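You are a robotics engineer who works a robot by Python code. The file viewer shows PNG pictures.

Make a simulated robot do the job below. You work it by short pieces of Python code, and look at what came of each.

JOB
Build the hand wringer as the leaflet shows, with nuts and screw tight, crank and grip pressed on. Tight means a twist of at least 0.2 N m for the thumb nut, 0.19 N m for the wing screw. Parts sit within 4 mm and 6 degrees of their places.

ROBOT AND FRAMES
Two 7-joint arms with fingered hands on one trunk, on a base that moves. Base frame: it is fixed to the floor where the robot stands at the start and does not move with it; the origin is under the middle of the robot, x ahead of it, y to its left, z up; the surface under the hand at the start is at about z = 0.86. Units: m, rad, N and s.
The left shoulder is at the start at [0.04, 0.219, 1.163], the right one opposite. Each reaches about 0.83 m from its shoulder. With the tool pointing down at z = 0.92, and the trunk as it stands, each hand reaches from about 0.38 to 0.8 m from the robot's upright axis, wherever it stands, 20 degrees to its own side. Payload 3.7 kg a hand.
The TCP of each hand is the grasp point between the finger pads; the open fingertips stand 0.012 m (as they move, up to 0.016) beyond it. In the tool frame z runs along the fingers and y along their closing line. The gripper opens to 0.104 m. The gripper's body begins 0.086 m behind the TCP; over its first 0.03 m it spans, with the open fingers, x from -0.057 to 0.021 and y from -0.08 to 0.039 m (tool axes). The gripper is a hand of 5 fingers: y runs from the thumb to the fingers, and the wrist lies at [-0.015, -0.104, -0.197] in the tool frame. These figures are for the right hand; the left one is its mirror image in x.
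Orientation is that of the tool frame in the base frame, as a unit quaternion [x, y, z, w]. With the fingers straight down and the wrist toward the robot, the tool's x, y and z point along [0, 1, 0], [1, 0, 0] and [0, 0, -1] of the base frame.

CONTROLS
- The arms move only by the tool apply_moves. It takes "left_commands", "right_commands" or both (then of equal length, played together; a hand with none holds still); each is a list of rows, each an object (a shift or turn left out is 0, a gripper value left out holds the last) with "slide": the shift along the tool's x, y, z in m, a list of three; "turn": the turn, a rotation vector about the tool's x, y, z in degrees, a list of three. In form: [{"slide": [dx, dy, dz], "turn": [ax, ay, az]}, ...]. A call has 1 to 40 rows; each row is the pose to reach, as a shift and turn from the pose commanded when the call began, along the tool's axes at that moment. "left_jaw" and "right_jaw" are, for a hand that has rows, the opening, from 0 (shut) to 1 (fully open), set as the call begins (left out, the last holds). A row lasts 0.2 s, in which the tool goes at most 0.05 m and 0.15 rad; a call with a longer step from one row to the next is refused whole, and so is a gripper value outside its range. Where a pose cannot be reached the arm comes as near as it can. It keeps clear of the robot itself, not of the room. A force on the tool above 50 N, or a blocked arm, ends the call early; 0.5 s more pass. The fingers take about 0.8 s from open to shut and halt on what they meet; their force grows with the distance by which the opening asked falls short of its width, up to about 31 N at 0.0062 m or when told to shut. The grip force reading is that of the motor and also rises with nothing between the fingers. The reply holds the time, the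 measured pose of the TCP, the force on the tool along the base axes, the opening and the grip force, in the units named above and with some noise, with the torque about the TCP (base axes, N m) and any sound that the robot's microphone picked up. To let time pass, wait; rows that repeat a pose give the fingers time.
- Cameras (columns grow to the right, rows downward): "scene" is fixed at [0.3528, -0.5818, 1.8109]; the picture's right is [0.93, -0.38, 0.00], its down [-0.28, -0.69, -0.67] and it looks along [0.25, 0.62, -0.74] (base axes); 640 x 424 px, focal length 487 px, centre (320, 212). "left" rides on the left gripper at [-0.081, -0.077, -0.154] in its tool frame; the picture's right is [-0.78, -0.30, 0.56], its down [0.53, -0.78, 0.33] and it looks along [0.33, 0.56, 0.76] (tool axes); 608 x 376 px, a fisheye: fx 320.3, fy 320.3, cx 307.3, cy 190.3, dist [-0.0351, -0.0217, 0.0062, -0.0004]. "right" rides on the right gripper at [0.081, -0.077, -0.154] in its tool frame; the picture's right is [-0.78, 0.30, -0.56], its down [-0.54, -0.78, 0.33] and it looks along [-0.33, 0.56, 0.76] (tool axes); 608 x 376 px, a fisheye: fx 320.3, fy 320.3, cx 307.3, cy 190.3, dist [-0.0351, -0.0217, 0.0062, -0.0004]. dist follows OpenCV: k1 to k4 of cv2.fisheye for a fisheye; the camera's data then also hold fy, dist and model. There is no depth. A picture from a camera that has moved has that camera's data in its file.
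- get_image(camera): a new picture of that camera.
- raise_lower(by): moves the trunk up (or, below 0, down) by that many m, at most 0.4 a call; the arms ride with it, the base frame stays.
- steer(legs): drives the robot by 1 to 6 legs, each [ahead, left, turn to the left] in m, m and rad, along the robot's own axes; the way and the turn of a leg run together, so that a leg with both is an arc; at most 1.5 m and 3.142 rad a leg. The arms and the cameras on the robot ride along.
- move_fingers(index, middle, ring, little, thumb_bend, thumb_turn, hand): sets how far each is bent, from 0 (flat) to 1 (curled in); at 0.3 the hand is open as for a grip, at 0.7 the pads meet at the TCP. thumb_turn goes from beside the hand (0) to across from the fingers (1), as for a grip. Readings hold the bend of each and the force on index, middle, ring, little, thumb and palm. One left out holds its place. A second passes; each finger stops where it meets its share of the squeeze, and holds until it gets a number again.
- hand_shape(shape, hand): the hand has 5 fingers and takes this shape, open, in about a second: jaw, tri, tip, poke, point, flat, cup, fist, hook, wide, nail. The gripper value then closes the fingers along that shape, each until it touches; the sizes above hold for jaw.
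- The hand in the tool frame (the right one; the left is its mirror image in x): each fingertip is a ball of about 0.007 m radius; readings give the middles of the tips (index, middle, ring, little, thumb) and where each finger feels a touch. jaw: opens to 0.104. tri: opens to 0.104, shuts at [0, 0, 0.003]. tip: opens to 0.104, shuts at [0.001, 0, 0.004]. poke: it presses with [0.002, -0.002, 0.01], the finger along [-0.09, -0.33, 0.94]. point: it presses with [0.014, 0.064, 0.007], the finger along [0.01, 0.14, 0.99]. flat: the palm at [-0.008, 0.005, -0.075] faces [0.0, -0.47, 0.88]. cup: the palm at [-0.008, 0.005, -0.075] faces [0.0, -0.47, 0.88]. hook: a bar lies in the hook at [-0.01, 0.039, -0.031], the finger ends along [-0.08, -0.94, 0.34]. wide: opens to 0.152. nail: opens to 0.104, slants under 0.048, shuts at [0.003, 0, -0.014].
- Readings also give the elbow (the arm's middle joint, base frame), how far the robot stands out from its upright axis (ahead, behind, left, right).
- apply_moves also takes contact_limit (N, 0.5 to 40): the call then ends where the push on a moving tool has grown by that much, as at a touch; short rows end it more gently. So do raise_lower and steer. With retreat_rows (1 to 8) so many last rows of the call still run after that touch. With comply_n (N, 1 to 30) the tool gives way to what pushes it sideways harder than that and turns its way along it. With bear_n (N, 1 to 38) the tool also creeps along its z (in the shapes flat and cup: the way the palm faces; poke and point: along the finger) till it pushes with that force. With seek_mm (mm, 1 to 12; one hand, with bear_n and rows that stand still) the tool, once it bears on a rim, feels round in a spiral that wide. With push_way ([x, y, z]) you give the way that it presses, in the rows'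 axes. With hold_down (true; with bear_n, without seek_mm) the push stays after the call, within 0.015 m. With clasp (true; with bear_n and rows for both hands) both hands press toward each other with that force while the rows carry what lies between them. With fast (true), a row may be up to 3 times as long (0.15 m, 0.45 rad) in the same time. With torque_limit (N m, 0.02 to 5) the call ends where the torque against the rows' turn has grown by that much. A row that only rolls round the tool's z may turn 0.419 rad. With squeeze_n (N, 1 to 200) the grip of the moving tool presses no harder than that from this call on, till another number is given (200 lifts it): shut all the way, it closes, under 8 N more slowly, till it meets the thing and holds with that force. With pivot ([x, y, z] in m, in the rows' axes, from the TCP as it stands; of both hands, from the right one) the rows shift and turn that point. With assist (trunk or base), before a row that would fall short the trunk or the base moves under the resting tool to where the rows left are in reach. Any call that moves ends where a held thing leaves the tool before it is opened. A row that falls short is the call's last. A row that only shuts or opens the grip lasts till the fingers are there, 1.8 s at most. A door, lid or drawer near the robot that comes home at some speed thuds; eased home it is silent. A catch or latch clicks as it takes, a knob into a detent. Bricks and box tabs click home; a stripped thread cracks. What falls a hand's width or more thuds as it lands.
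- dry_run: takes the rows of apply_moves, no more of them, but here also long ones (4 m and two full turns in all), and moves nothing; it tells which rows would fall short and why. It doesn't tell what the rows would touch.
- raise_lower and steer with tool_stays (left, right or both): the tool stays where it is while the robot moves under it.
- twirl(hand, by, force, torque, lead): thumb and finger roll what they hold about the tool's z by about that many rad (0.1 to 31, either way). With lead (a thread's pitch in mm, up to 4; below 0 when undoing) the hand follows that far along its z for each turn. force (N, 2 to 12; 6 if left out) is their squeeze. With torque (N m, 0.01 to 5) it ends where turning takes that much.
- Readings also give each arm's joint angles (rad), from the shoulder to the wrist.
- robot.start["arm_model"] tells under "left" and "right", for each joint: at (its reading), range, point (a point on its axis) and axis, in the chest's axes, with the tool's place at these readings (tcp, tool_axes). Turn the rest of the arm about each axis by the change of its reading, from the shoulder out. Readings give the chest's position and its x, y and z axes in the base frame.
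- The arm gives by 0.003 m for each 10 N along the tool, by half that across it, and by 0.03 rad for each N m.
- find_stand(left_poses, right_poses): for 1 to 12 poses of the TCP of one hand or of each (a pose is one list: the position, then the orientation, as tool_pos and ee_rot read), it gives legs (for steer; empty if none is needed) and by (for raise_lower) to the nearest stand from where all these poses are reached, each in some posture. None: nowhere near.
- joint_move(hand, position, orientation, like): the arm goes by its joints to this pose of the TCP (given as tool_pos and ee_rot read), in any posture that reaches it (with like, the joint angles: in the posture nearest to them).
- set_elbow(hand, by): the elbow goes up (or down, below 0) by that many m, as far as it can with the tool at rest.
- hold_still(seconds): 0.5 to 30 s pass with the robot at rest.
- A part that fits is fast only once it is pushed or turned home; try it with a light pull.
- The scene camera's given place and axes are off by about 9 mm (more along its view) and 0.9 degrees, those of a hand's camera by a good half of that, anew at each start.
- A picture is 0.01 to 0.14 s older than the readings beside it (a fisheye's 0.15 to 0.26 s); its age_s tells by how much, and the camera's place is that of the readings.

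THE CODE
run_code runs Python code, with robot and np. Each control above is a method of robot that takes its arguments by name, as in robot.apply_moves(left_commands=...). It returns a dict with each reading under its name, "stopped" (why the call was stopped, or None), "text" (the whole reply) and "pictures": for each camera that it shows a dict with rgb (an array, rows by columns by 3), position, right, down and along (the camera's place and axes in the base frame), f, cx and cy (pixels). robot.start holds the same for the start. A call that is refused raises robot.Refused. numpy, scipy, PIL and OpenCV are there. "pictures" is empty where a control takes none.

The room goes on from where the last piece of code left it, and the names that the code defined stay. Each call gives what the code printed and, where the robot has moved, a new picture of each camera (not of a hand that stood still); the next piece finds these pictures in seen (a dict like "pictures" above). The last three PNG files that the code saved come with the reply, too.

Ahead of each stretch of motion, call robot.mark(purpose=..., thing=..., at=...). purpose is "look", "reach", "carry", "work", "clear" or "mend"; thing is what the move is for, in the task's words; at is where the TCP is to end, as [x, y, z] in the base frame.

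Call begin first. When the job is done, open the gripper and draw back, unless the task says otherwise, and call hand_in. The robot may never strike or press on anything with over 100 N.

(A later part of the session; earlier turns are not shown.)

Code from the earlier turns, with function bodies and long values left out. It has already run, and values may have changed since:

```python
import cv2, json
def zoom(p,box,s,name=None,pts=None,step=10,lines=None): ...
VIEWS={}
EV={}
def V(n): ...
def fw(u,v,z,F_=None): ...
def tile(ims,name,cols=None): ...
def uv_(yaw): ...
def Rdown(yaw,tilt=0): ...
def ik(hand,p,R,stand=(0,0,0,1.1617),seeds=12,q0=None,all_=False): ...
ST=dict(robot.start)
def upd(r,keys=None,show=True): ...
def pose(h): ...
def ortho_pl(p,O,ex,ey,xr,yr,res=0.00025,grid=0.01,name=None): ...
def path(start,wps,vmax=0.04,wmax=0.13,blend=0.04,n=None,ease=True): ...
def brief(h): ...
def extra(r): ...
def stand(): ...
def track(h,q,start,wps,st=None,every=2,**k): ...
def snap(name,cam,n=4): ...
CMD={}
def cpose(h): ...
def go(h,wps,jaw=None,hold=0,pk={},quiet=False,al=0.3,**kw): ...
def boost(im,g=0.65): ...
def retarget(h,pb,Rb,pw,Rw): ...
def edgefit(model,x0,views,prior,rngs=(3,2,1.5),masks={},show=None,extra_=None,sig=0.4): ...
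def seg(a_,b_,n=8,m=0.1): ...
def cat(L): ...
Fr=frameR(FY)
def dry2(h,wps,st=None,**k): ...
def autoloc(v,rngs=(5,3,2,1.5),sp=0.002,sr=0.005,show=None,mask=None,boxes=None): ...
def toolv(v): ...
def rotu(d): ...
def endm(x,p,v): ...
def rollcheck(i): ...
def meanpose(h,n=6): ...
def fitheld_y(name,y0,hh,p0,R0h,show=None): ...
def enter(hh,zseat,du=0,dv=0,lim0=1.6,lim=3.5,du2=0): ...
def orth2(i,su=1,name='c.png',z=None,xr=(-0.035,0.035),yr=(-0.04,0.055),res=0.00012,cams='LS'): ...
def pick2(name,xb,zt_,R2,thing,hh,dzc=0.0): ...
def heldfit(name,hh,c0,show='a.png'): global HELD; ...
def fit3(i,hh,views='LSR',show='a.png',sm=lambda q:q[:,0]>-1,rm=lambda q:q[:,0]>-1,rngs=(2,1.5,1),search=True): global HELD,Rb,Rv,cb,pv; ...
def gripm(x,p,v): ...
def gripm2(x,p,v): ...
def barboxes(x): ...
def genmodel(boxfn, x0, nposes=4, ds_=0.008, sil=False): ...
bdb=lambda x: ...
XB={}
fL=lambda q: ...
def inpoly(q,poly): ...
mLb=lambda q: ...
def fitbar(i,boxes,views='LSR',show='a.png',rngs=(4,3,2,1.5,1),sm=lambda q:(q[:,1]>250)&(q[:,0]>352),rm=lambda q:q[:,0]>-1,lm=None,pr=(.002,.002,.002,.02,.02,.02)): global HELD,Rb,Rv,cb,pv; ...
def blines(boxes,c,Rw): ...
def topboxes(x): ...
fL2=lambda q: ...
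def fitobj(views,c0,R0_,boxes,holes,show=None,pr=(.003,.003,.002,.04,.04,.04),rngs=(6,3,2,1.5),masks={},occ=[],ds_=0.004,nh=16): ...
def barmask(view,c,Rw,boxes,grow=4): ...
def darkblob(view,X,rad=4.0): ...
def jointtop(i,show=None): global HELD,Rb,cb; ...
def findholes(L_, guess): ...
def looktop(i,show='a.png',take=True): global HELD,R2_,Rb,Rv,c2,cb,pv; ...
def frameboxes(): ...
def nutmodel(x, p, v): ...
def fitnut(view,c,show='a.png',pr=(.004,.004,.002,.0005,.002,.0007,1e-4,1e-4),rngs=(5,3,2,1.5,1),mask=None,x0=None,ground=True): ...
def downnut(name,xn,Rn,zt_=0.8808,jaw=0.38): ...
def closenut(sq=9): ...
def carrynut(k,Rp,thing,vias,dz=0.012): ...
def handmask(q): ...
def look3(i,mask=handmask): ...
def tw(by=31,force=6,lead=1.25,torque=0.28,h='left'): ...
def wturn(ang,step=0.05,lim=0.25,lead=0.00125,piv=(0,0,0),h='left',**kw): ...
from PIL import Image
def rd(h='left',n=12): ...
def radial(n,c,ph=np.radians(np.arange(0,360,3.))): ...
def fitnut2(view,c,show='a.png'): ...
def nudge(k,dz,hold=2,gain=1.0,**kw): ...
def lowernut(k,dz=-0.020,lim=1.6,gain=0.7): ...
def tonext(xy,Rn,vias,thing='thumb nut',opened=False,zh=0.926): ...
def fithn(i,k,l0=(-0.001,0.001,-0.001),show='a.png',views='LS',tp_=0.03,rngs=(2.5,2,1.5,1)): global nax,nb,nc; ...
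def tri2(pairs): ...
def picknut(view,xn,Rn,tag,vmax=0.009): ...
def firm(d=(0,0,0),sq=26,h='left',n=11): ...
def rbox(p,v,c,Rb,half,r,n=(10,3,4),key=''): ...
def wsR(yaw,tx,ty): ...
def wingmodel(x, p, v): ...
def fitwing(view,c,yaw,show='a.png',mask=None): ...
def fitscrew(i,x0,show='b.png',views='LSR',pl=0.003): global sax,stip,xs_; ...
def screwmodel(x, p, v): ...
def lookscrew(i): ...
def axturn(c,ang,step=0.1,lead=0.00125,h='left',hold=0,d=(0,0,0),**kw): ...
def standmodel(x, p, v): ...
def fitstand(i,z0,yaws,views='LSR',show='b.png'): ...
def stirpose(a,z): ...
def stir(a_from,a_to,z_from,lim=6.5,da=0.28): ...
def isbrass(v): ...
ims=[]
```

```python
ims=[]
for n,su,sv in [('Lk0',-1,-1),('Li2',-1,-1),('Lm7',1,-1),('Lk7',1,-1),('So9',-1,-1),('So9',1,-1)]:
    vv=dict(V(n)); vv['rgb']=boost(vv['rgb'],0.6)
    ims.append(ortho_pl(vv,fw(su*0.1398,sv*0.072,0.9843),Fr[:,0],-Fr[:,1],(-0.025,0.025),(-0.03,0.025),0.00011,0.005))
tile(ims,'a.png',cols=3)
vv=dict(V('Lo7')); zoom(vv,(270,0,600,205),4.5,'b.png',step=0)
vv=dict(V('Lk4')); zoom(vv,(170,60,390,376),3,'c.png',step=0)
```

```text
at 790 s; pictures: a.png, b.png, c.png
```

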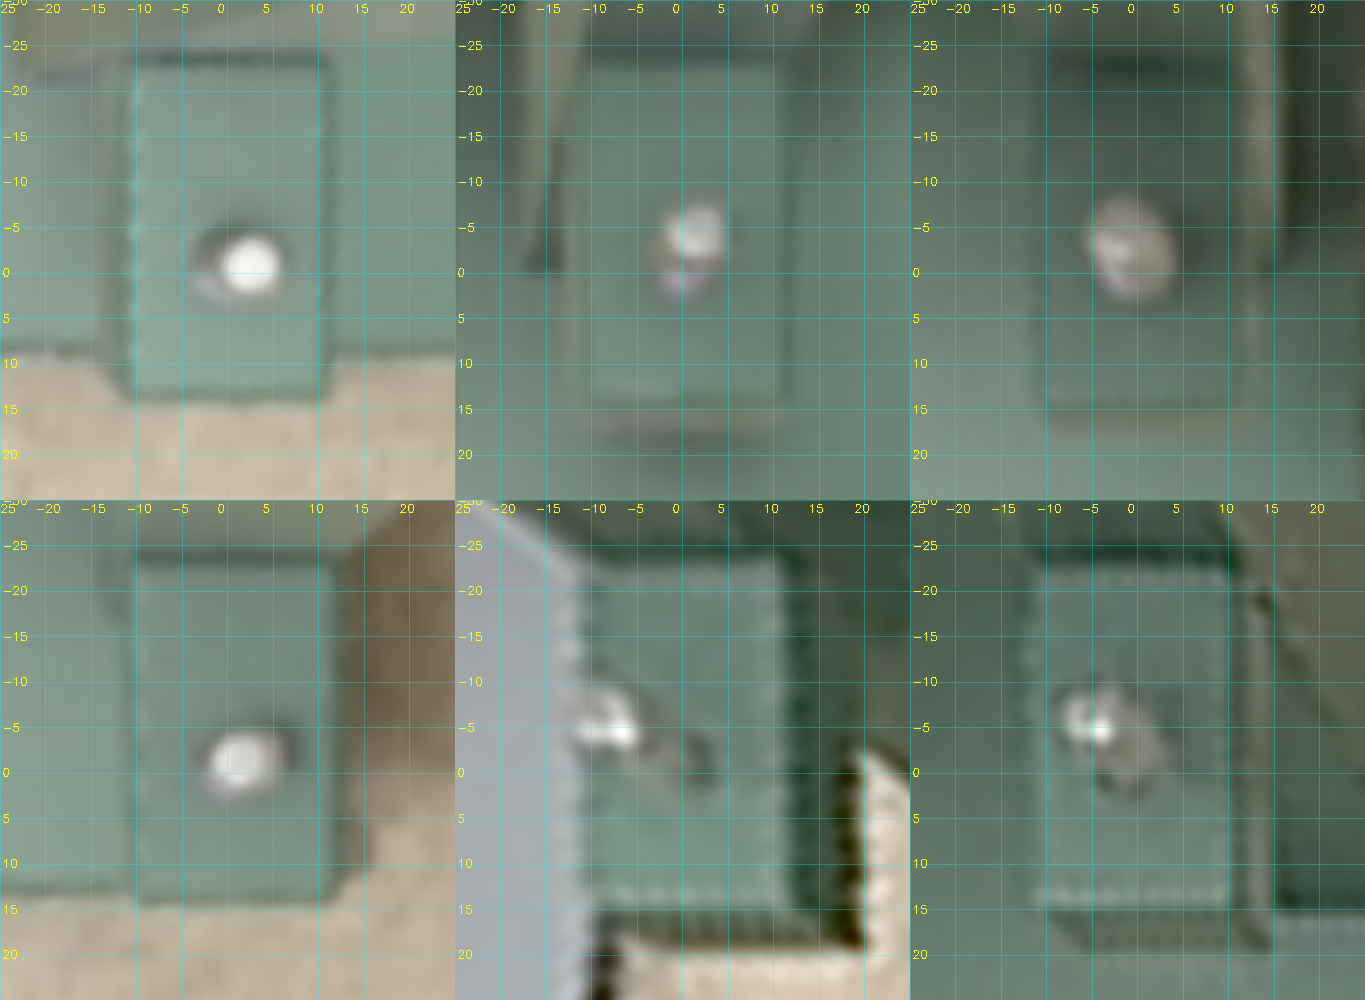

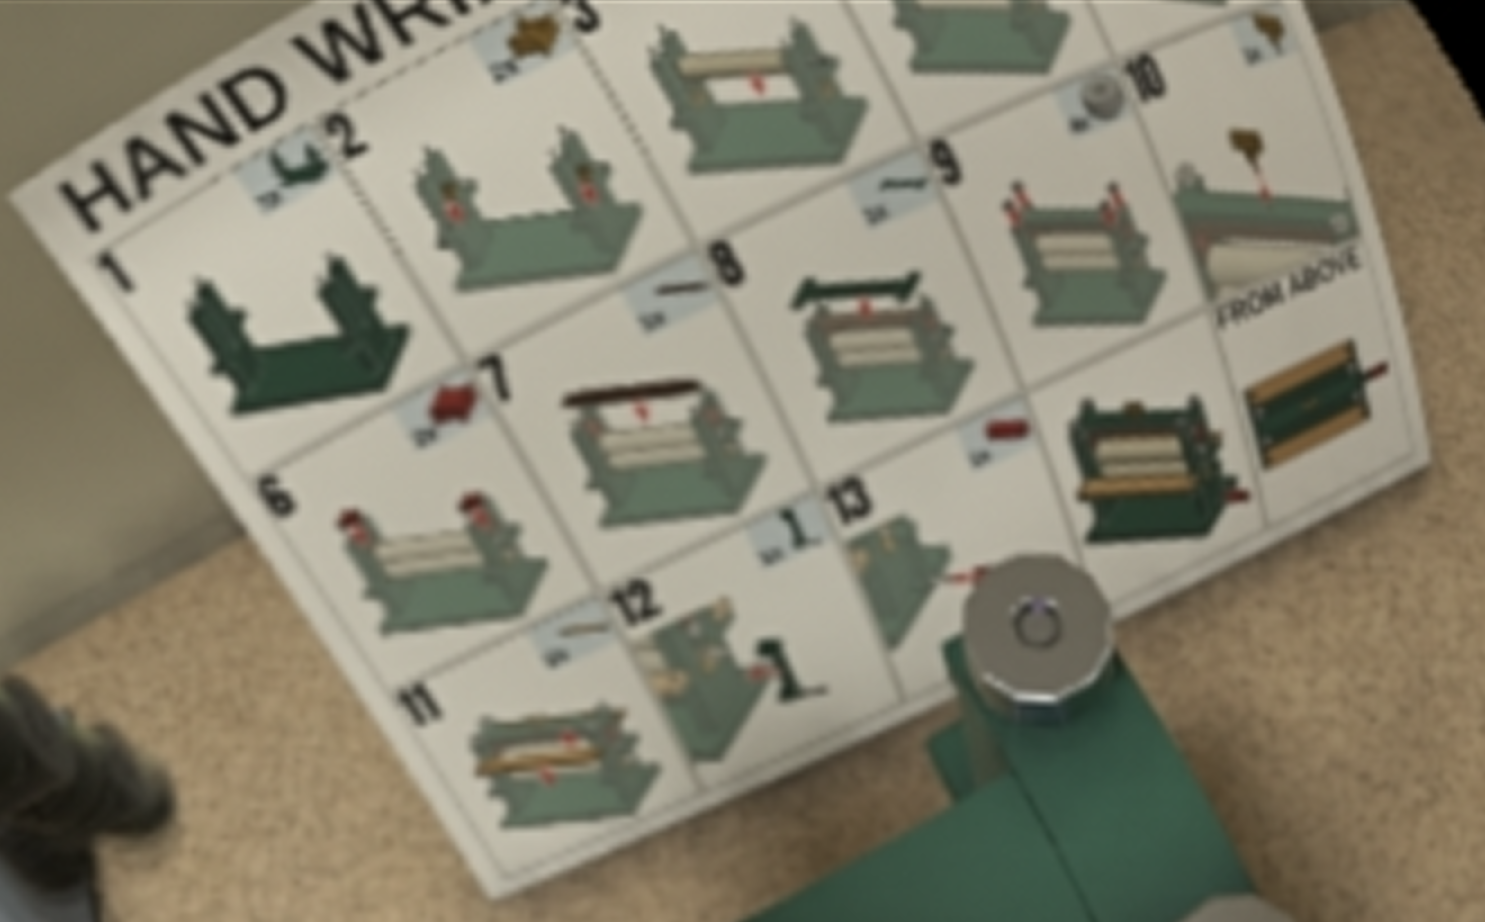

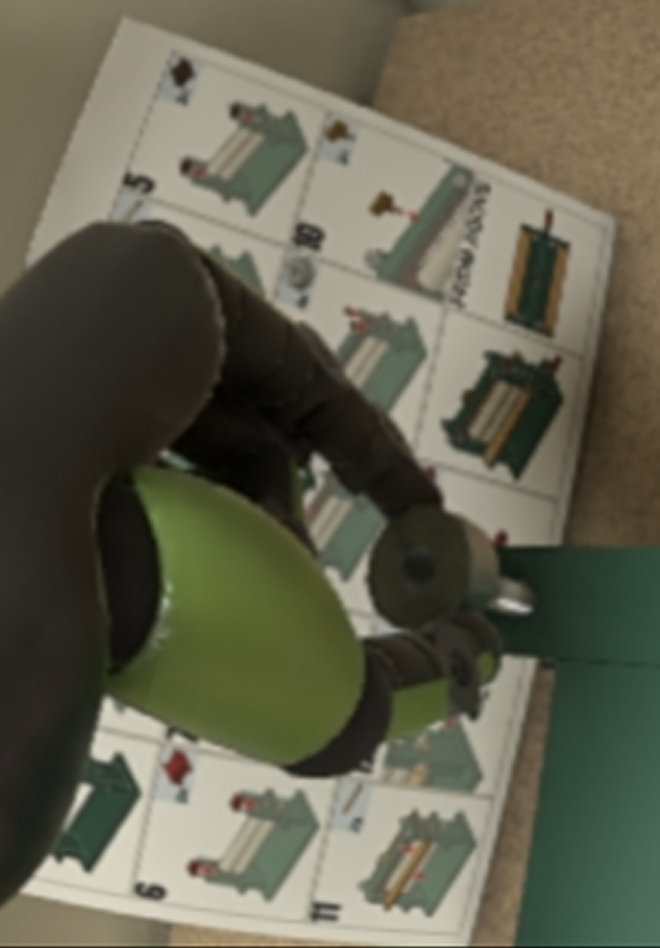

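```python
robot.mark(purpose='clear',thing='wing screw',at=[0.628,-0.104,1.18])
CMD.clear(); p,R=pose('left')
r=go('left',[(p+[0,0,0.002],R)],jaw=0.30,hold=1,al=0,squeeze_n=22,quiet=True)
Rn=Rdown(13.9,2); B1=np.array([0.4278,0.4552,0.881])-0.005*Rn[:,0]
wps=[(p+[0,0.002,0.04],R),(np.array([0.57,0.10,1.185]),Rdown(0)),(np.array([0.47,0.37,1.05]),Rdown(10)),(B1+[0,0,0.085],Rn),(B1+[0,0,0.055],Rn)]
d=dry2('left',wps+[(B1,Rn)],blend=0.04,vmax=0.04); print(d)
if 'every' in d:
    robot.mark(purpose='reach',thing='board',at=[float(t) for t in B1])
    r=go('left',wps,pk=dict(blend=0.04,vmax=0.04),hold=0)
    r=upd(robot.hand_shape(shape='jaw',hand='left')); CMD.clear(); brief('left'); print(ST['left_fingertips'],ST['left_elbow'])
    snap('Lp1','left'); EV.pop('Lp1',None); snap('Sp1','scene',6); EV['Sp1']=EV['Sf1'].copy()
    Image.fromarray(boost(V('Lp1')['rgb'],0.8)).resize((1216,752),Image.BICUBIC).save('a.png')
```

```text
>> left joints allow a turn about the tool's z of: [2.793, -1.745]
left hand would fall short: row 18, 19, 20, 21 (row 18: joint 2, 6 at its end (1 is at the shoulder); short by 0.012 m and 0.017 rad; another posture of the arm reaches the last pose; with assist the robot looks for a place from w
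at 792 s; pictures: scene, left
```

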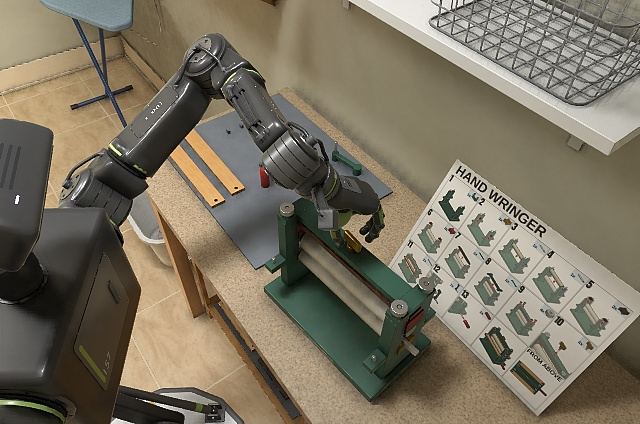

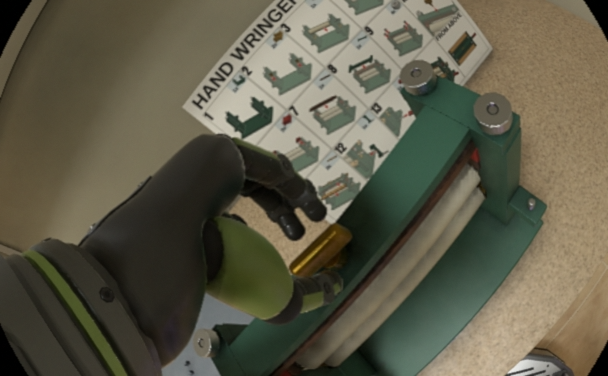

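```python
p,R=cpose('left'); q0=np.array(ST['left_joint angles'])
cands={
'a':[(p+[0,0.002,0.04],R),(np.array([0.66,0.10,1.17]),Rdown(0)),(np.array([0.60,0.33,1.03]),Rdown(10)),(B1+[0.02,-0.01,0.075],Rn),(B1+[0,0,0.055],Rn)],
'b':[(p+[0,0.002,0.04],R),(np.array([0.68,0.08,1.16]),Rdown(-10)),(np.array([0.66,0.25,1.0]),Rdown(0)),(np.array([0.53,0.42,0.965]),Rdown(10)),(B1+[0,0,0.055],Rn)],
'c':[(p+[0,0.002,0.04],R),(np.array([0.52,-0.03,1.16]),Rdown(-10)),(np.array([0.50,0.15,1.02]),Rdown(0)),(B1+[0,-0.03,0.075],Rn),(B1+[0,0,0.055],Rn)],
}
for k,w in cands.items():
    print(k,dry2('left',w+[(B1,Rn)],blend=0.04,vmax=0.04))
for s in ik('left',B1,Rn,stand(),seeds=30,all_=True)[:12:2]: print(s[0],s[1],np.round(s[2],2),np.round(s[3],2))
q=track('left',q0,(p,R),cands['b']+[(B1,Rn)],every=3,blend=0.04,vmax=0.04)
```

```text
a left hand would fall short: row 19 (row 19: joint 2 at its end (1 is at the shoulder); short by 0.016 m and 0.0 rad; another posture of the arm reaches the last pose; with assist the robot looks for a place from which the rows are
b every row is in reach
c left hand would fall short: row 8, 9, 10, 11, 12, 13, 14, 15, 16, 17, 18, 19, 20, 21 (row 8: joint 4 at its end (1 is at the shoulder); short by 0.021 m and 0.017 rad; another posture of the arm reaches the last pose; with assist 
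0.0 0.41 [-0.64  0.34  1.47  2.11  1.03 -1.52 -0.24] [0.11 0.3  0.92]
0.0 0.41 [-0.71  0.34  1.45  2.11  1.06 -1.45 -0.2 ] [0.1  0.31 0.93]
0.0 0.41 [-0.64  0.34  1.47  2.11  1.03 -1.52 -0.24] [0.11 0.3  0.92]
0.0 0.41 [2.21 0.8  1.75 2.11 2.02 1.3  0.63] [0.47 0.29 1.28]
0.0 0.41 [-0.64  0.34  1.47  2.11  1.03 -1.52 -0.24] [0.11 0.3  0.92]
0.0 0.37 [-0.49  0.32  1.52  2.11  0.95 -1.64 -0.32] [0.14 0.28 0.9 ]
0 0.0 0.46 [ 2.27  0.61 -1.8   1.79  1.52 -1.55  1.44] el [0.48 0.2  1.33] p [ 0.628 -0.103  1.16 ]
3 0.0 0.49 [ 2.3   0.9  -1.81  1.85  1.5  -1.52  1.15] el [0.46 0.29 1.29] p [ 0.656 -0.006  1.168]
6 0.0 0.54 [ 2.3   1.21 -1.84  1.88  1.45 -1.46  0.84] el [0.42 0.36 1.24] p [0.677 0.099 1.141]
9 0.0 0.5 [ 2.24  1.52 -1.91  2.01  1.29 -1.39  0.78] el [0.37 0.41 1.17] p [0.668 0.184 1.062]
12 0.0 0.46 [ 2.19  1.82 -1.94  2.05  1.17 -1.31  0.64] el [0.3  0.43 1.12] p [0.643 0.271 0.996]
15 0.0 0.41 [ 2.16  2.16 -1.79  2.09  1.18 -1.37  0.39] el [0.2  0.43 1.06] p [0.574 0.363 0.977]
18 0.0 0.09 [ 2.12  2.47 -1.66  2.1   1.22 -1.35  0.14] el [0.11 0.39 1.03] p [0.49  0.432 0.953]
21 0.0 0.03 [ 1.12  2.53 -1.84  2.12  1.38 -0.27  0.33] el [0.08 0.39 1.26] p [0.429 0.45  0.895]
22 0.0 0.05 [ 1.18  2.52 -1.88  2.11  1.3  -0.29  0.38] el [0.08 0.39 1.24] p [0.429 0.45  0.881]
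at 792 s; pictures: scene
```

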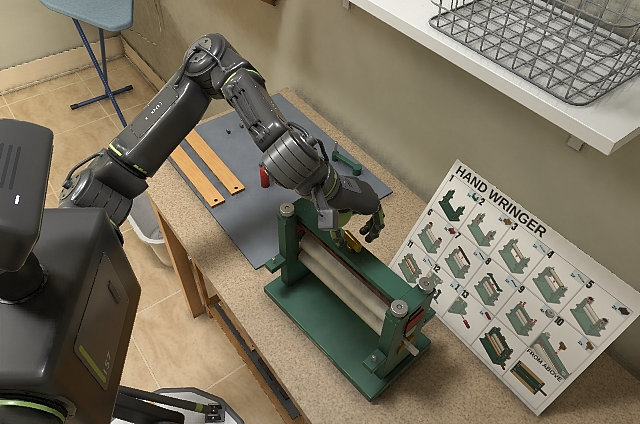

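```python
def trk(h,q,start,wps,st,**k):
    ps=path(start,wps,**k); worst=(9,); emax=0; els=[]
    for p_,R_ in ps:
        o=ik(h,p_,R_,st,q0=q); q=o[2]; emax=max(emax,o[0]); els.append(o[3])
        if o[1]<worst[0]: worst=(o[1],np.round(q,2))
    return q,emax,worst,np.array(els)
Rb1=Rdown(13.9,2); Rb2=Rdown(13.2,-3); B2=np.array([0.488,0.481,0.881])+0.03*Rb2[:,0]
PN=(fw(-0.005,-0.071,0.997),Rdown(19,7)); PF=(fw(-0.035,0.071,1.0),Rdown(19,-12))
wn=[(B1+[0,0,0.06],Rb1),(fw(-0.36,-0.10,1.02),Rdown(19,5)),(fw(-0.005,-0.095,1.025),Rdown(19,7)),PN]
wfar=[(B2+[0,0,0.1],Rb2),(fw(-0.40,0.10,1.10),Rdown(19,-10)),(fw(-0.22,0.10,1.16),Rdown(19,-12)),(fw(-0.035,0.10,1.14),Rdown(19,-12)),(fw(-0.035,0.09,1.04),Rdown(19,-12)),PF]
for st in [(0.1157,-0.0619,-20.3,1.165),(0.1157,-0.0619,0,1.165),(0.06,-0.02,0,1.165),(0.02,0.02,-5,1.165),(0.05,0.05,0,1.165),(0.05,0.05,-12,1.165),(0.08,0.08,-10,1.165)]:
    qn=ik('left',*PN,st,q0=np.array([2.01,0.34,-1.93,2.07,1.32,-1.73,2.35]))[2]
    q,e,w,el=trk('left',qn,PN,wn[-2::-1]+[(B1,Rb1)],st,vmax=0.05,blend=0.03)
    qf=ik('left',*PF,st,q0=np.array([1.79,0.36,-1.77,1.33,1.28,-1.54,1.65]))[2]
    q2,e2,w2,el2=trk('left',qf,PF,wfar[-2::-1]+[(B2,Rb2)],st,vmax=0.05,blend=0.03)
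    print(st,'\n  near',e,w,np.round(qn,2),np.round(q,2),'\n  far',e2,w2,np.round(qf,2),np.round(q2,2),'elbow',np.round(el2[0],2))
```

```text
(0.1157, -0.0619, -20.3, 1.165) 
  near 9.22 (np.float64(0.0), array([ 2.34,  0.55, -2.09,  2.51,  1.49, -1.63,  2.5 ])) [ 2.    0.32 -1.95  2.07  1.28 -1.73  2.37] [ 0.69  2.37 -1.84  2.11 -1.01 -0.18  2.91] 
  far 0 (np.float64(0.07), array([ 2.3 ,  2.5 , -1.82,  1.78,  1.13, -1.3 , -0.15])) [ 1.82  0.71 -1.77  1.69  1.32 -1.55  1.66] [ 2.3   2.5  -1.82  1.78  1.13 -1.3  -0.15] elbow [0.52 0.22 1.24]
(0.1157, -0.0619, 0, 1.165) 
  near 4.98 (np.float64(0.0), array([ 2.33,  0.58, -2.07,  2.51,  1.34, -1.48,  2.2 ])) [ 1.91 -0.02 -1.83  1.79  1.2  -1.64  2.14] [ 2.53  2.35 -2.29  2.1   0.96 -1.24  0.13] 
  far 0 (np.float64(0.32), array([ 2.01,  0.59, -1.58,  1.43,  1.5 , -1.68,  1.14])) [ 1.76  0.19 -1.7   1.29  1.34 -1.47  1.45] [ 1.78  1.8  -2.    1.73  1.35 -0.78  0.25] elbow [0.46 0.19 1.23]
(0.06, -0.02, 0, 1.165) 
  near 1.82 (np.float64(0.0), array([ 2.24,  0.88, -2.06,  2.51,  1.19, -1.52,  1.94])) [ 1.84 -0.14 -1.82  1.46  1.15 -1.59  1.95] [ 2.45  2.03 -2.51  2.1   0.88 -1.06  0.55] 
  far 13.22 (np.float64(0.0), array([ 1.92, -0.28, -1.53,  0.03,  1.38, -1.62,  0.62])) [ 1.71 -0.08 -1.69  0.78  1.36 -1.42  1.21] [ 1.37  0.83 -2.33  0.03  2.86 -1.4  -0.72] elbow [0.41 0.14 1.22]
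(0.02, 0.02, -5, 1.165) 
  near 0.24 (np.float64(0.0), array([ 2.08,  1.07, -1.95,  2.51,  1.07, -1.6 ,  1.83])) [ 1.79 -0.17 -1.82  1.23  1.13 -1.56  1.84] [ 1.99  1.82 -2.25  2.14  0.8  -0.92  0.92] 
  far 13.52 (np.float64(0.0), array([ 1.92, -0.19, -1.34,  0.03,  1.16, -1.61,  0.6 ])) [ 1.66 -0.34 -1.61  0.13  1.31 -1.36  0.91] [ 1.38  0.82 -2.39  0.03  2.86 -1.4  -0.62] elbow [0.36 0.09 1.2 ]
(0.05, 0.05, 0, 1.165) 
  near 0.96 (np.float64(0.0), array([ 2.05,  0.82, -1.89,  2.51,  1.14, -1.63,  2.  ])) [ 1.78 -0.37 -1.78  1.11  1.13 -1.58  1.82] [ 2.27  1.74 -2.57  2.25  0.71 -1.    1.05] 
  far 15.52 (np.float64(0.0), array([ 1.7 , -0.4 , -1.57,  0.25,  1.28, -1.38,  1.01])) [ 1.66 -0.4  -1.57  0.29  1.25 -1.38  1.05] [ 1.39  0.69 -2.44  0.03  2.86 -1.45 -0.57] elbow [0.37 0.12 1.2 ]
(0.05, 0.05, -12, 1.165) 
  near 4.0 (np.float64(0.0), array([ 2.32,  0.73, -2.11,  2.51,  1.36, -1.59,  2.22])) [ 1.82 -0.11 -1.84  1.34  1.17 -1.65  1.98] [ 2.41  2.4  -2.33  2.34  0.73 -1.3   0.53] 
  far 17.44 (np.float64(0.0), array([ 1.9 , -0.26, -1.56,  0.03,  1.34, -1.6 ,  0.79])) [ 1.72  0.02 -1.71  0.8   1.35 -1.46  1.33] [ 1.28  1.   -2.25  0.03  2.86 -1.53 -0.68] elbow [0.43 0.17 1.22]
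(0.08, 0.08, -10, 1.165) 
  near 5.35 (np.float64(0.0), array([ 2.28,  0.52, -2.  ,  2.51,  1.46, -1.62,  2.39])) [ 1.82 -0.26 -1.82  1.26  1.2  -1.67  2.  ] [ 2.34  2.37 -2.39  2.47  0.66 -1.31  0.66] 
  far 20.06 (np.float64(0.0), array([ 1.92, -0.36, -1.6 ,  0.03,  1.4 , -1.63,  0.85])) [ 1.72 -0.08 -1.7   0.8   1.35 -1.49  1.39] [ 1.27  0.94 -2.25  0.03  2.86 -1.59 -0.67] elbow [0.45 0.18 1.22]
at 792 s; pictures: none, as the robot has not moved
```

```python
wn=[(B1+[0.01,0,0.07],Rb1),(fw(-0.46,0.10,1.07),Rdown(12,0)),(fw(-0.28,0.07,1.175),Rdown(10,5)),(fw(-0.03,-0.01,1.18),Rdown(12,10)),(fw(-0.005,-0.105,1.165),Rdown(19,14)),(fw(-0.005,-0.10,1.04),Rdown(19,9)),PN]
for st in [(0.1157,-0.0619,-10,1.165),(0.1157,-0.0619,-4,1.165),(0.1157,-0.0619,2,1.165),(0.10,-0.08,-4,1.165)]:
    qn=ik('left',*PN,st,q0=np.array([2.01,0.34,-1.93,2.07,1.32,-1.73,2.35]))[2]
    q,e,w,el=trk('left',qn,PN,wn[-2::-1]+[(B1,Rb1)],st,vmax=0.05,blend=0.03)
    qf=ik('left',*PF,st,q0=np.array([1.79,0.36,-1.77,1.33,1.28,-1.54,1.65]))[2]
    q2,e2,w2,el2=trk('left',qf,PF,wfar[-2::-1]+[(B2,Rb2)],st,vmax=0.05,blend=0.03)
    print(st,'\n  near',e,w,np.round(qn,2),np.round(q,2),np.round(el[0],2),'\n  far',e2,w2,np.round(qf,2),np.round(q2,2),'elbow',np.round(el2[0],2))
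```

```text
(0.1157, -0.0619, -10, 1.165) 
  near 0 (np.float64(0.08), array([ 2.15,  2.49, -2.01,  2.13,  1.07, -1.09,  0.13])) [ 1.95  0.15 -1.89  1.93  1.24 -1.69  2.26] [ 2.15  2.49 -2.01  2.13  1.07 -1.09  0.13] [0.48 0.11 1.29] 
  far 0 (np.float64(0.25), array([ 2.09,  0.98, -1.62,  1.69,  1.49, -1.76,  1.16])) [ 1.79  0.45 -1.74  1.5   1.34 -1.51  1.56] [ 2.1   2.18 -2.03  1.78  1.24 -1.03  0.08] elbow [0.49 0.21 1.24]
(0.1157, -0.0619, -4, 1.165) 
  near 0 (np.float64(0.11), array([ 2.18,  0.04, -1.59,  1.78,  1.39, -1.9 ,  2.02])) [ 1.9   0.05 -1.82  1.85  1.19 -1.7   2.17] [ 1.96  2.23 -2.07  2.11  1.07 -0.89  0.34] [0.46 0.12 1.28] 
  far 0 (np.float64(0.3), array([ 2.04,  0.7 , -1.59,  1.51,  1.5 , -1.71,  1.17])) [ 1.77  0.29 -1.72  1.38  1.34 -1.48  1.5 ] [ 1.91  1.95 -2.05  1.75  1.31 -0.86  0.19] elbow [0.48 0.2  1.24]
(0.1157, -0.0619, 2, 1.165) 
  near 0 (np.float64(0.21), array([ 2.23, -0.06, -1.61,  1.71,  1.4 , -1.8 ,  1.97])) [ 1.94 -0.06 -1.85  1.77  1.22 -1.6   2.13] [ 1.89  2.   -2.1   2.09  1.04 -0.8   0.48] [0.44 0.12 1.29] 
  far 0 (np.float64(0.33), array([ 2.  ,  0.54, -1.57,  1.4 ,  1.5 , -1.67,  1.12])) [ 1.75  0.14 -1.7   1.24  1.35 -1.46  1.42] [ 1.72  1.73 -1.97  1.71  1.36 -0.75  0.27] elbow [0.46 0.19 1.23]
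(0.1, -0.08, -4, 1.165) 
  near 0 (np.float64(0.21), array([ 2.24,  0.1 , -1.67,  1.81,  1.42, -1.8 ,  1.99])) [ 1.96  0.1  -1.9   1.86  1.21 -1.6   2.16] [ 2.06  2.2  -2.1   2.02  1.1  -0.92  0.27] [0.44 0.12 1.3 ] 
  far 0 (np.float64(0.32), array([ 2.03,  0.7 , -1.61,  1.44,  1.49, -1.69,  1.1 ])) [ 1.76  0.32 -1.72  1.33  1.34 -1.46  1.43] [ 1.89  1.88 -2.05  1.65  1.39 -0.82  0.13] elbow [0.46 0.19 1.23]
at 792 s; pictures: none, as the robot has not moved
```

```python
p,R=cpose('left')
r=go('left',[(p+[0,0.002,0.048],Rdown(-5))],pk=dict(vmax=0.02),quiet=True)
robot.mark(purpose='reach',thing='board',at=[float(t) for t in B1])
r=upd(robot.steer(legs=[[0,0,float(0.0-ST['robot x, y, heading'][2])]])); CMD.clear(); extra(r); brief('left'); brief('right'); print(ST['robot x, y, heading'])
Rn=Rb1
wps=[(np.array([0.57,0.27,1.10]),Rdown(14)),(B1+[0.015,-0.02,0.085],Rn),(B1+[0,0,0.055],Rn)]
d=dry2('left',wps+[(B1,Rn)],blend=0.04,vmax=0.04); print(d)
if 'every' in d:
    r=go('left',wps,pk=dict(blend=0.04,vmax=0.04),hold=0)
    r=upd(robot.hand_shape(shape='jaw',hand='left')); CMD.clear(); brief('left'); print(ST['left_fingertips'],ST['left_elbow'])
    snap('Lp1','left'); EV.pop('Lp1',None); snap('Sp1','scene',6); EV['Sp1']=EV['Sf1'].copy()
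    snap('Rp1','right',6); EV.pop('Rp1',None); autoloc('Rp1',rngs=(7,5,3,2,1.5),show='b.png')
    Image.fromarray(boost(V('Lp1')['rgb'],0.8)).resize((1216,752),Image.BICUBIC).save('a.png')
```

```text
>> left joints allow a turn about the tool's z of: [2.443, -1.571]
left t 794.1 p [0.6095, 0.0797, 1.186] F [-1.0, 0.0, 0.1] M [-0.04, 0.0, 0.05] w 0.0307 ff [0.0, 0.0, 0.0, 0.1, 0.1, 0.0] q [2.29, 0.609, -1.752, 1.742, 1.557, -1.571, 1.342]
right t 794.1 p [0.6285, -0.4281, 1.089] F [-0.3, 1.4, 0.2] M [-0.02, 0.01, -0.06] w 0.0569 ff [0.0, 0.0, 0.1, 0.0, 0.1, 0.0] q [2.142, 1.461, -2.129, 1.56, -0.309, 1.014, 0.447]
[0.1214, -0.0668, 0.003]
every row is in reach
  >> left joints allow a turn about the tool's z of: [3.316, -2.443]
left t 797.9 p [0.4295, 0.4509, 0.9355] F [0.5, 0.2, 0.1] M [0.02, -0.01, 0.0] w 0.0307 ff [0.0, 0.0, 0.0, 0.1, 0.0, 0.1] q [2.142, 2.133, -1.981, 2.147, 1.169, -1.148, 0.314]
  err mm [ 0.5  0.6 -0.5] deg [-0.25  0.01  0.15]
left t 798.8 p [0.4294, 0.4508, 0.9359] F [-0.4, 0.7, 0.2] M [0.02, 0.0, -0.02] w 0.0976 ff [0.1, 0.0, 0.1, 0.1, 0.0, 0.0] q [2.142, 2.133, -1.979, 2.147, 1.173, -1.148, 0.314]
[[-0.0066, 0.0568, 0.0034], [0.0109, 0.0584, 0.0042], [0.0268, 0.0519, 0.0018], [0.0433, 0.0463, -0.0141], [0.0004, -0.0585, 0.0022]] [0.0328, 0.4336, 1.0659]
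Rp1 n 115 EV mm [-0.5  1.6  0.2] deg [-0.02 -0.01  0.01] med px 0.22
at 799 s; pictures: scene, right, left, b.png, a.png
```

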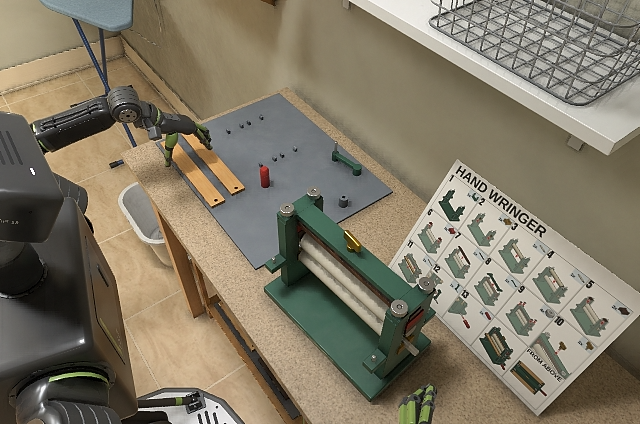

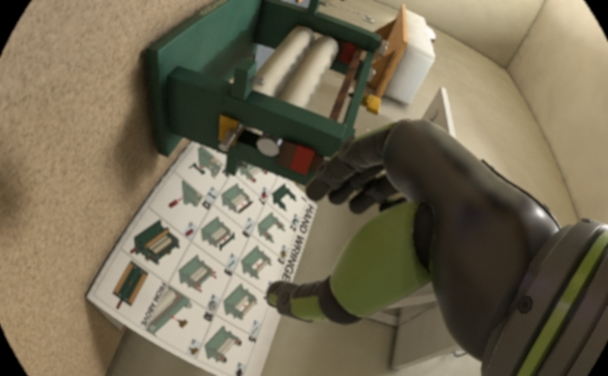

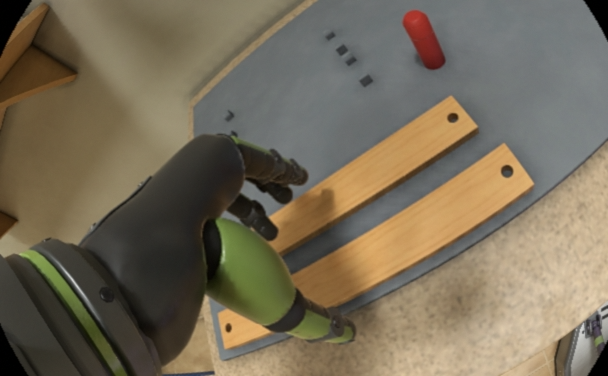

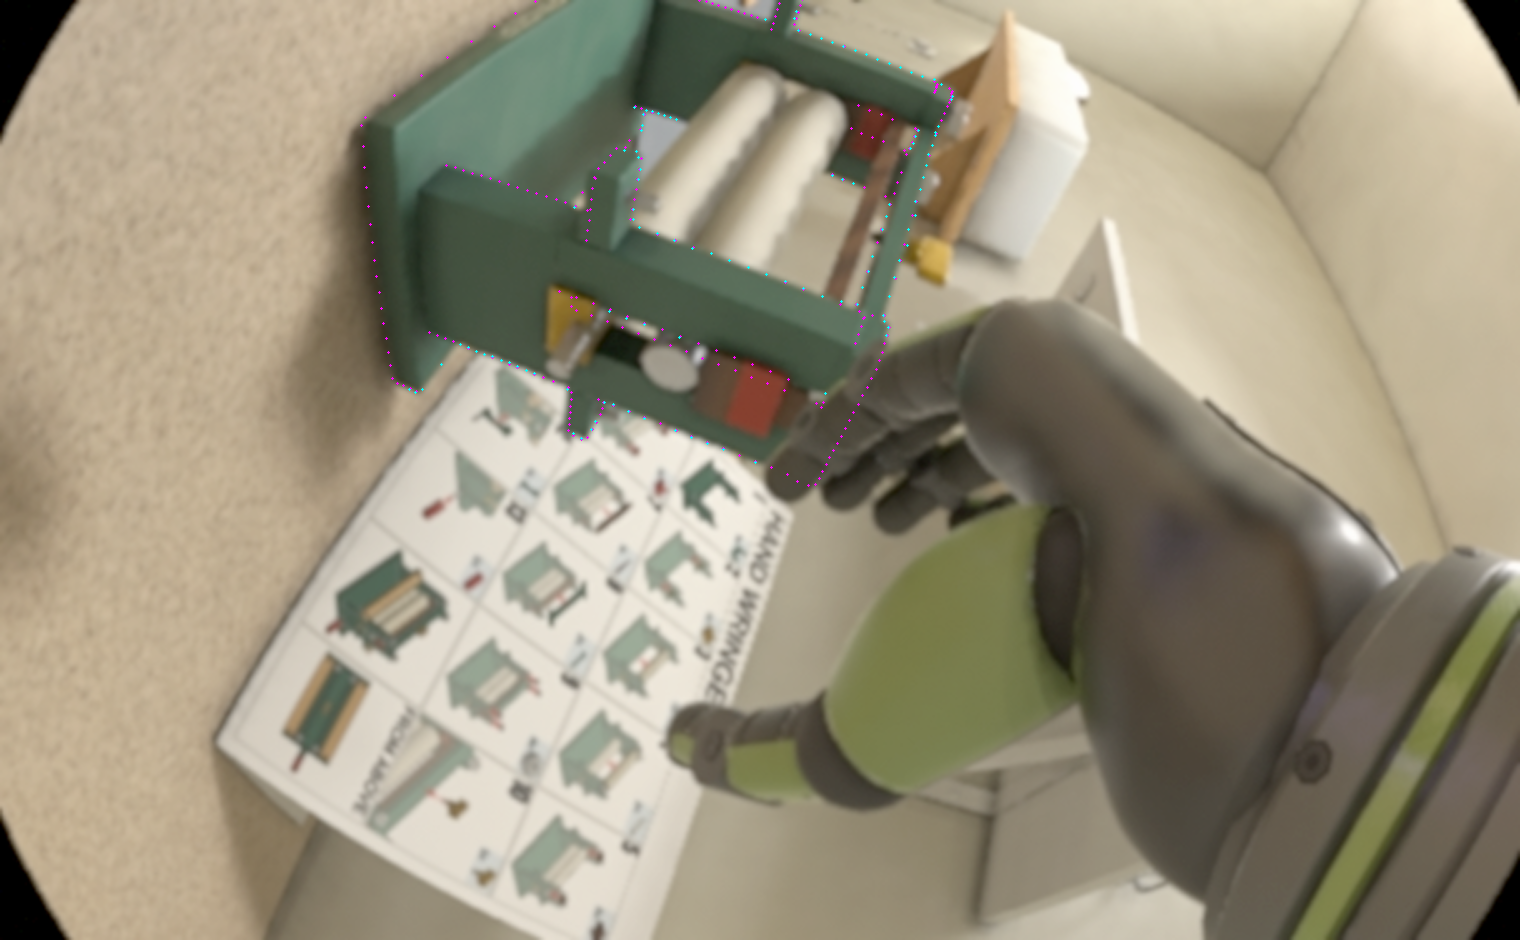

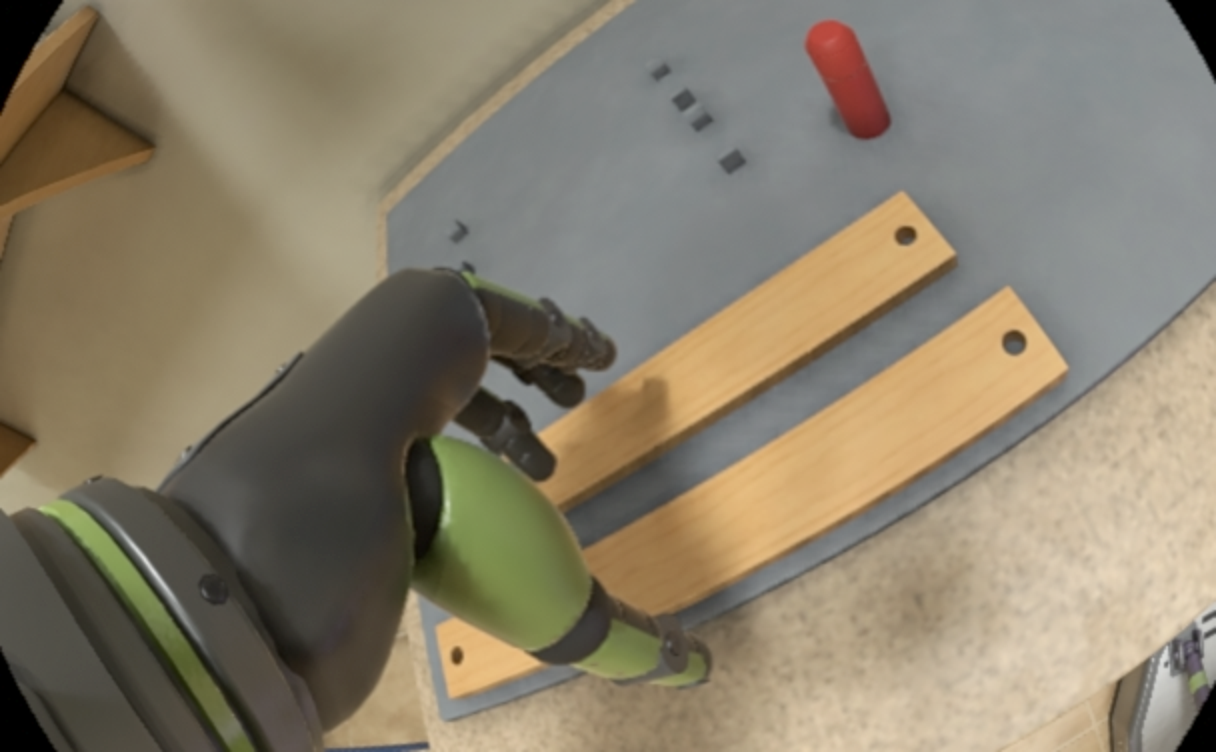

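```python
def bdmodel(x,p,v):  # cx,cy,ztop,yaw,hl,hw,rh,th,hv
    u_,v_=uv_(np.degrees(x[3])); c=np.array(x[:3]); L=[]
    for s in(-1,1):
        L.append(seg(c-x[4]*u_+s*x[5]*v_,c+x[4]*u_+s*x[5]*v_,40,0.01)); L.append(seg(c+s*x[4]*u_-x[5]*v_,c+s*x[4]*u_+x[5]*v_,8,0.08))
        t=np.linspace(0,2*np.pi,16,endpoint=False)[:,None]; L.append((c+s*0.1398*u_+x[8]*v_+x[6]*(np.cos(t)*u_+np.sin(t)*v_),-np.sin(t)*u_+np.cos(t)*v_))
    return cat(L)
def orange(v,k=3):
    im=V(v)['rgb'].astype(float); m=((im[...,0]-im[...,2])/(im.sum(2)/3+8)>0.55)&(im[...,0]>im[...,1]*1.15); m=cv2.dilate(m.astype(np.uint8),np.ones((2*k+1,2*k+1),np.uint8))
    return lambda q:m[np.clip(q[:,1].round().astype(int),0,m.shape[0]-1),np.clip(q[:,0].round().astype(int),0,m.shape[1]-1)]>0
om=orange('Lp1')
x1=edgefit(bdmodel,[0.4278,0.4552,0.878,np.radians(13.9),0.153,0.0203,0.005,0.01,0],['Lp1'],(.005,.005,.003,.03,.003,.002,.001,.001,.002),rngs=(6,4,3,2,1.5),show='a.png',masks={'Lp1':lambda q:om(q)&handmask(q)})
print(np.round(x1*1000,1),np.degrees(x1[3]))
x2=edgefit(bdmodel,[0.488,0.481,x1[2],np.radians(13.2),*x1[4:]],['Lp1'],(.008,.008,.0002,.03,.0002,.002,.001,.001,.002),rngs=(6,4,3,2,1.5),show='b.png',masks={'Lp1':lambda q:om(q)&handmask(q)})
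print(np.round(x2*1000,1),np.degrees(x2[3]))
u_,v_=uv_(np.degrees(x1[3])); print('gap',np.round((x2[:3]-x1[:3])@v_*1000-2000*x1[5],1))
pv,Rv=toolv('Lp1'); print(np.round(Rv.T@(x1[:3]-pv)*1000,1))
```

```text
n {'Lp1': 99} med res px 0.09
[427.6 456.8 879.  238.6 151.8  19.9   4.7  10.    0.1] 13.671581747999836
n {'Lp1': 63} med res px 0.04
[489.1 480.7 879.  227.7 151.8  20.    4.6  10.    0.1] 13.043714477569319
gap 25.6
[ 6.5 -3.  56.5]
at 799 s; pictures: a.png, b.png
```

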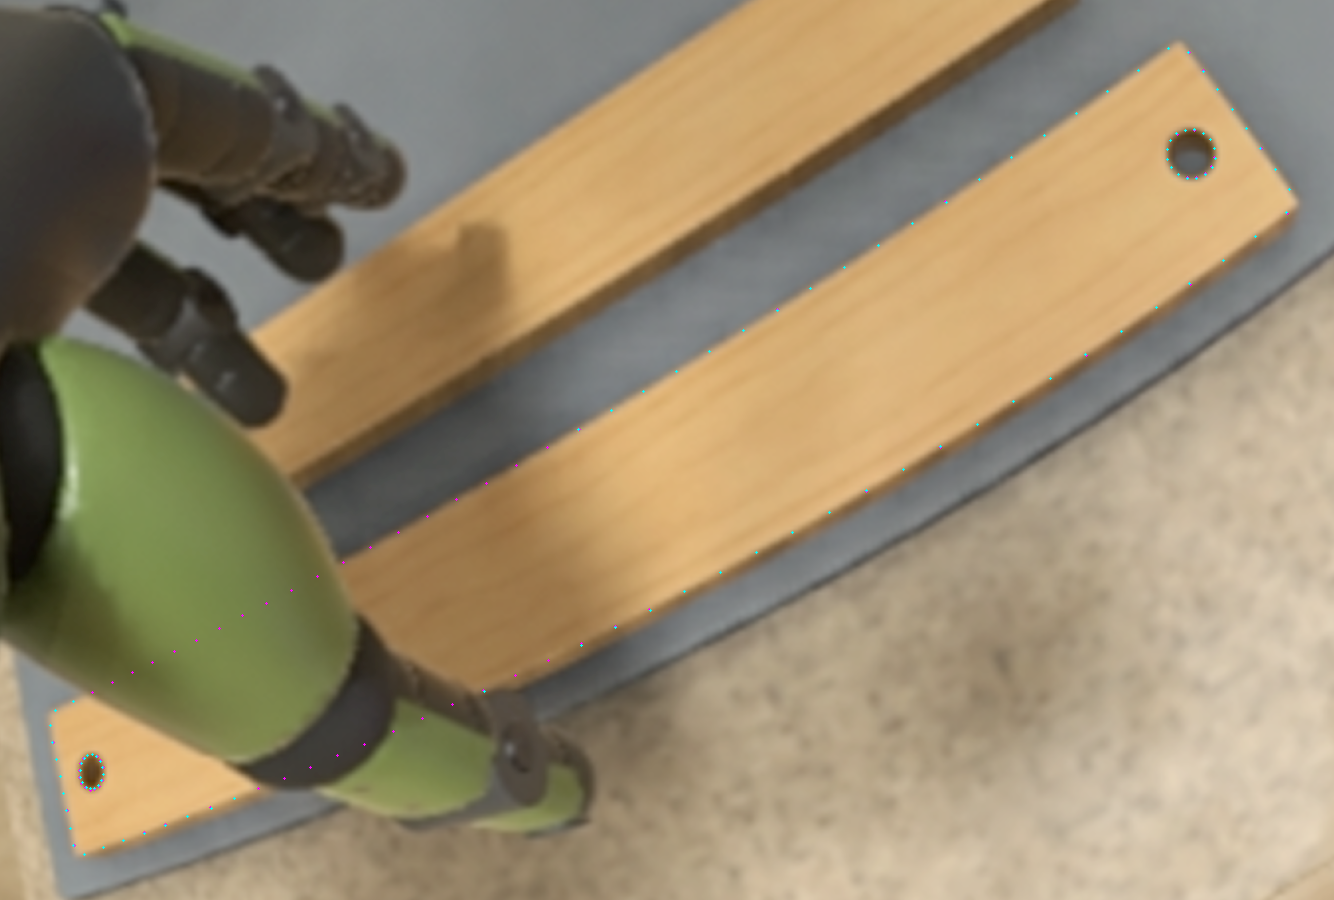

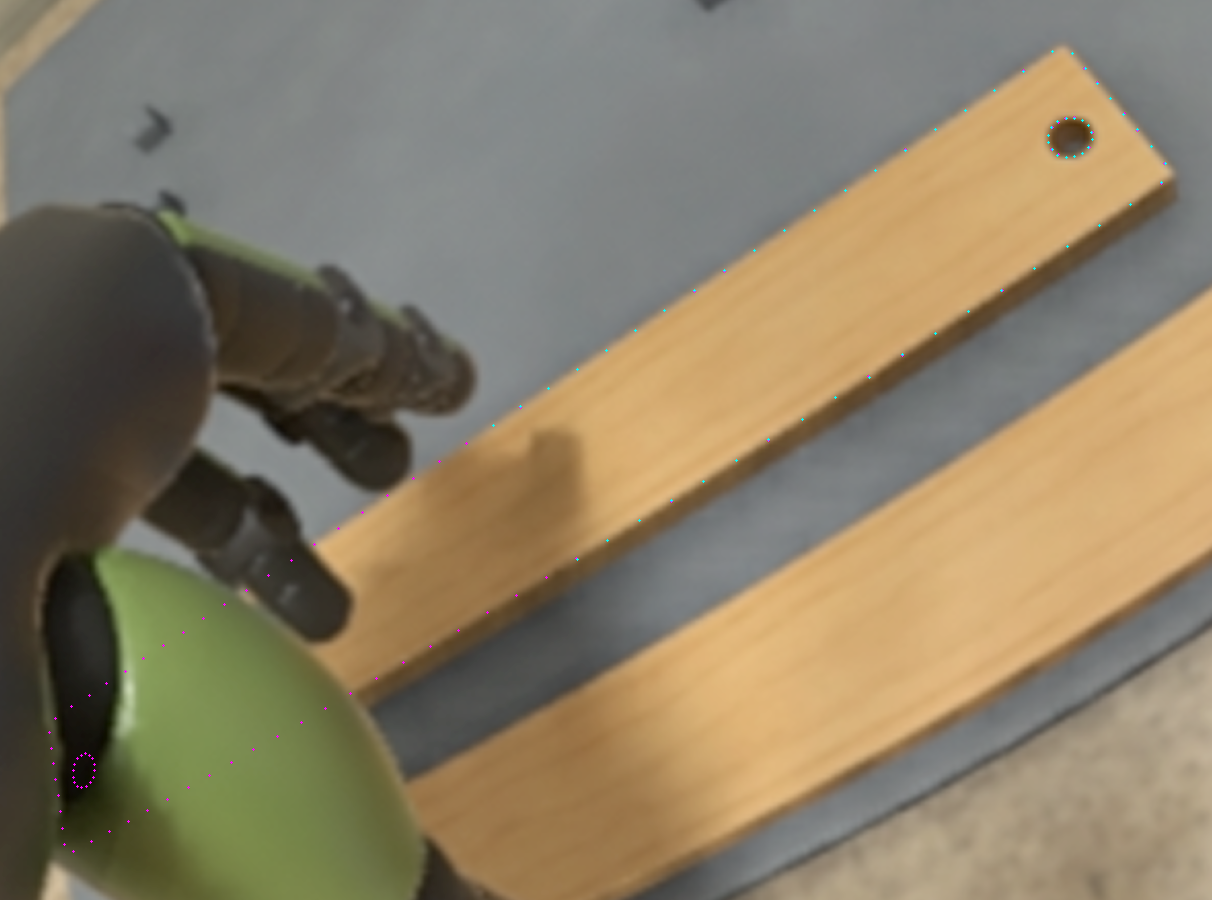

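```python
BDx=x1.copy()
def downboard(view,xb,tilt,xoff,tag):
    Rn=Rdown(np.degrees(xb[3]),tilt); pv,Rv=toolv(view); pm=0.5*(pv+pose('left')[0])
    g_=np.array([xb[0],xb[1],0.8798])-xoff*Rn[:,0]+0.0008*Rn[:,1]
    w=retarget('left',pm,Rv,g_,Rn)
    r=go('left',[(w[0]+[0,0,0.025],w[1]),w],pk=dict(vmax=0.008,blend=0),jaw=0.49,al=0,hold=2,contact_limit=2.5); print(ST['left_fingertips'])
    snap(tag,'left'); EV.pop(tag,None); om=orange(tag)
    x=edgefit(bdmodel,xb,[tag],(.003,.003,.0005,.02,.0001,.0001,.0001,.0001,.0001),rngs=(5,3,2,1.5),show='a.png',masks={tag:lambda q:om(q)&handmask(q)})
    pv,Rv=toolv(tag); print(np.round(x[:3]*1000,1),np.degrees(x[3]),'in tool',np.round(Rv.T@(x[:3]-pv)*1000,1),'yaw in tool',np.round(np.degrees(x[3]-np.arctan2(Rv[1,1],Rv[0,1])),2)); return x
x=downboard('Lp1',x1,2,0.005,'Lp2')
```

```text
>> left_mean force: [0.02, 0.27, -0.26] | right_mean force: [-0.24, 0.03, 0.08] | left joints allow a turn about the tool's z of: [3.316, -2.269]
left t 801.8 p [0.4297, 0.4525, 0.8797] F [0.0, 0.2, 0.3] M [-0.02, 0.03, 0.01] w 0.0508 ff [0.0, 0.1, 0.1, 0.1, 0.0, 0.0] q [2.128, 2.161, -2.154, 2.108, 1.061, -0.977, 0.314]
  err mm [ 0.6  0.4 -0.3] deg [ 0.27 -0.1  -0.21]
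[[-0.0054, 0.0329, 0.0047], [0.0111, 0.032, 0.0039], [0.0277, 0.0336, 0.0004], [0.0425, 0.035, -0.0121], [-0.0004, -0.0325, 0.0032]]
n {'Lp2': 67} med res px 0.04
[428.1 456.3 879.2] 13.66194892243575 in tool [ 4.6 -0.9  2.5] yaw in tool 0.23
at 802 s; pictures: scene, left, a.png
```

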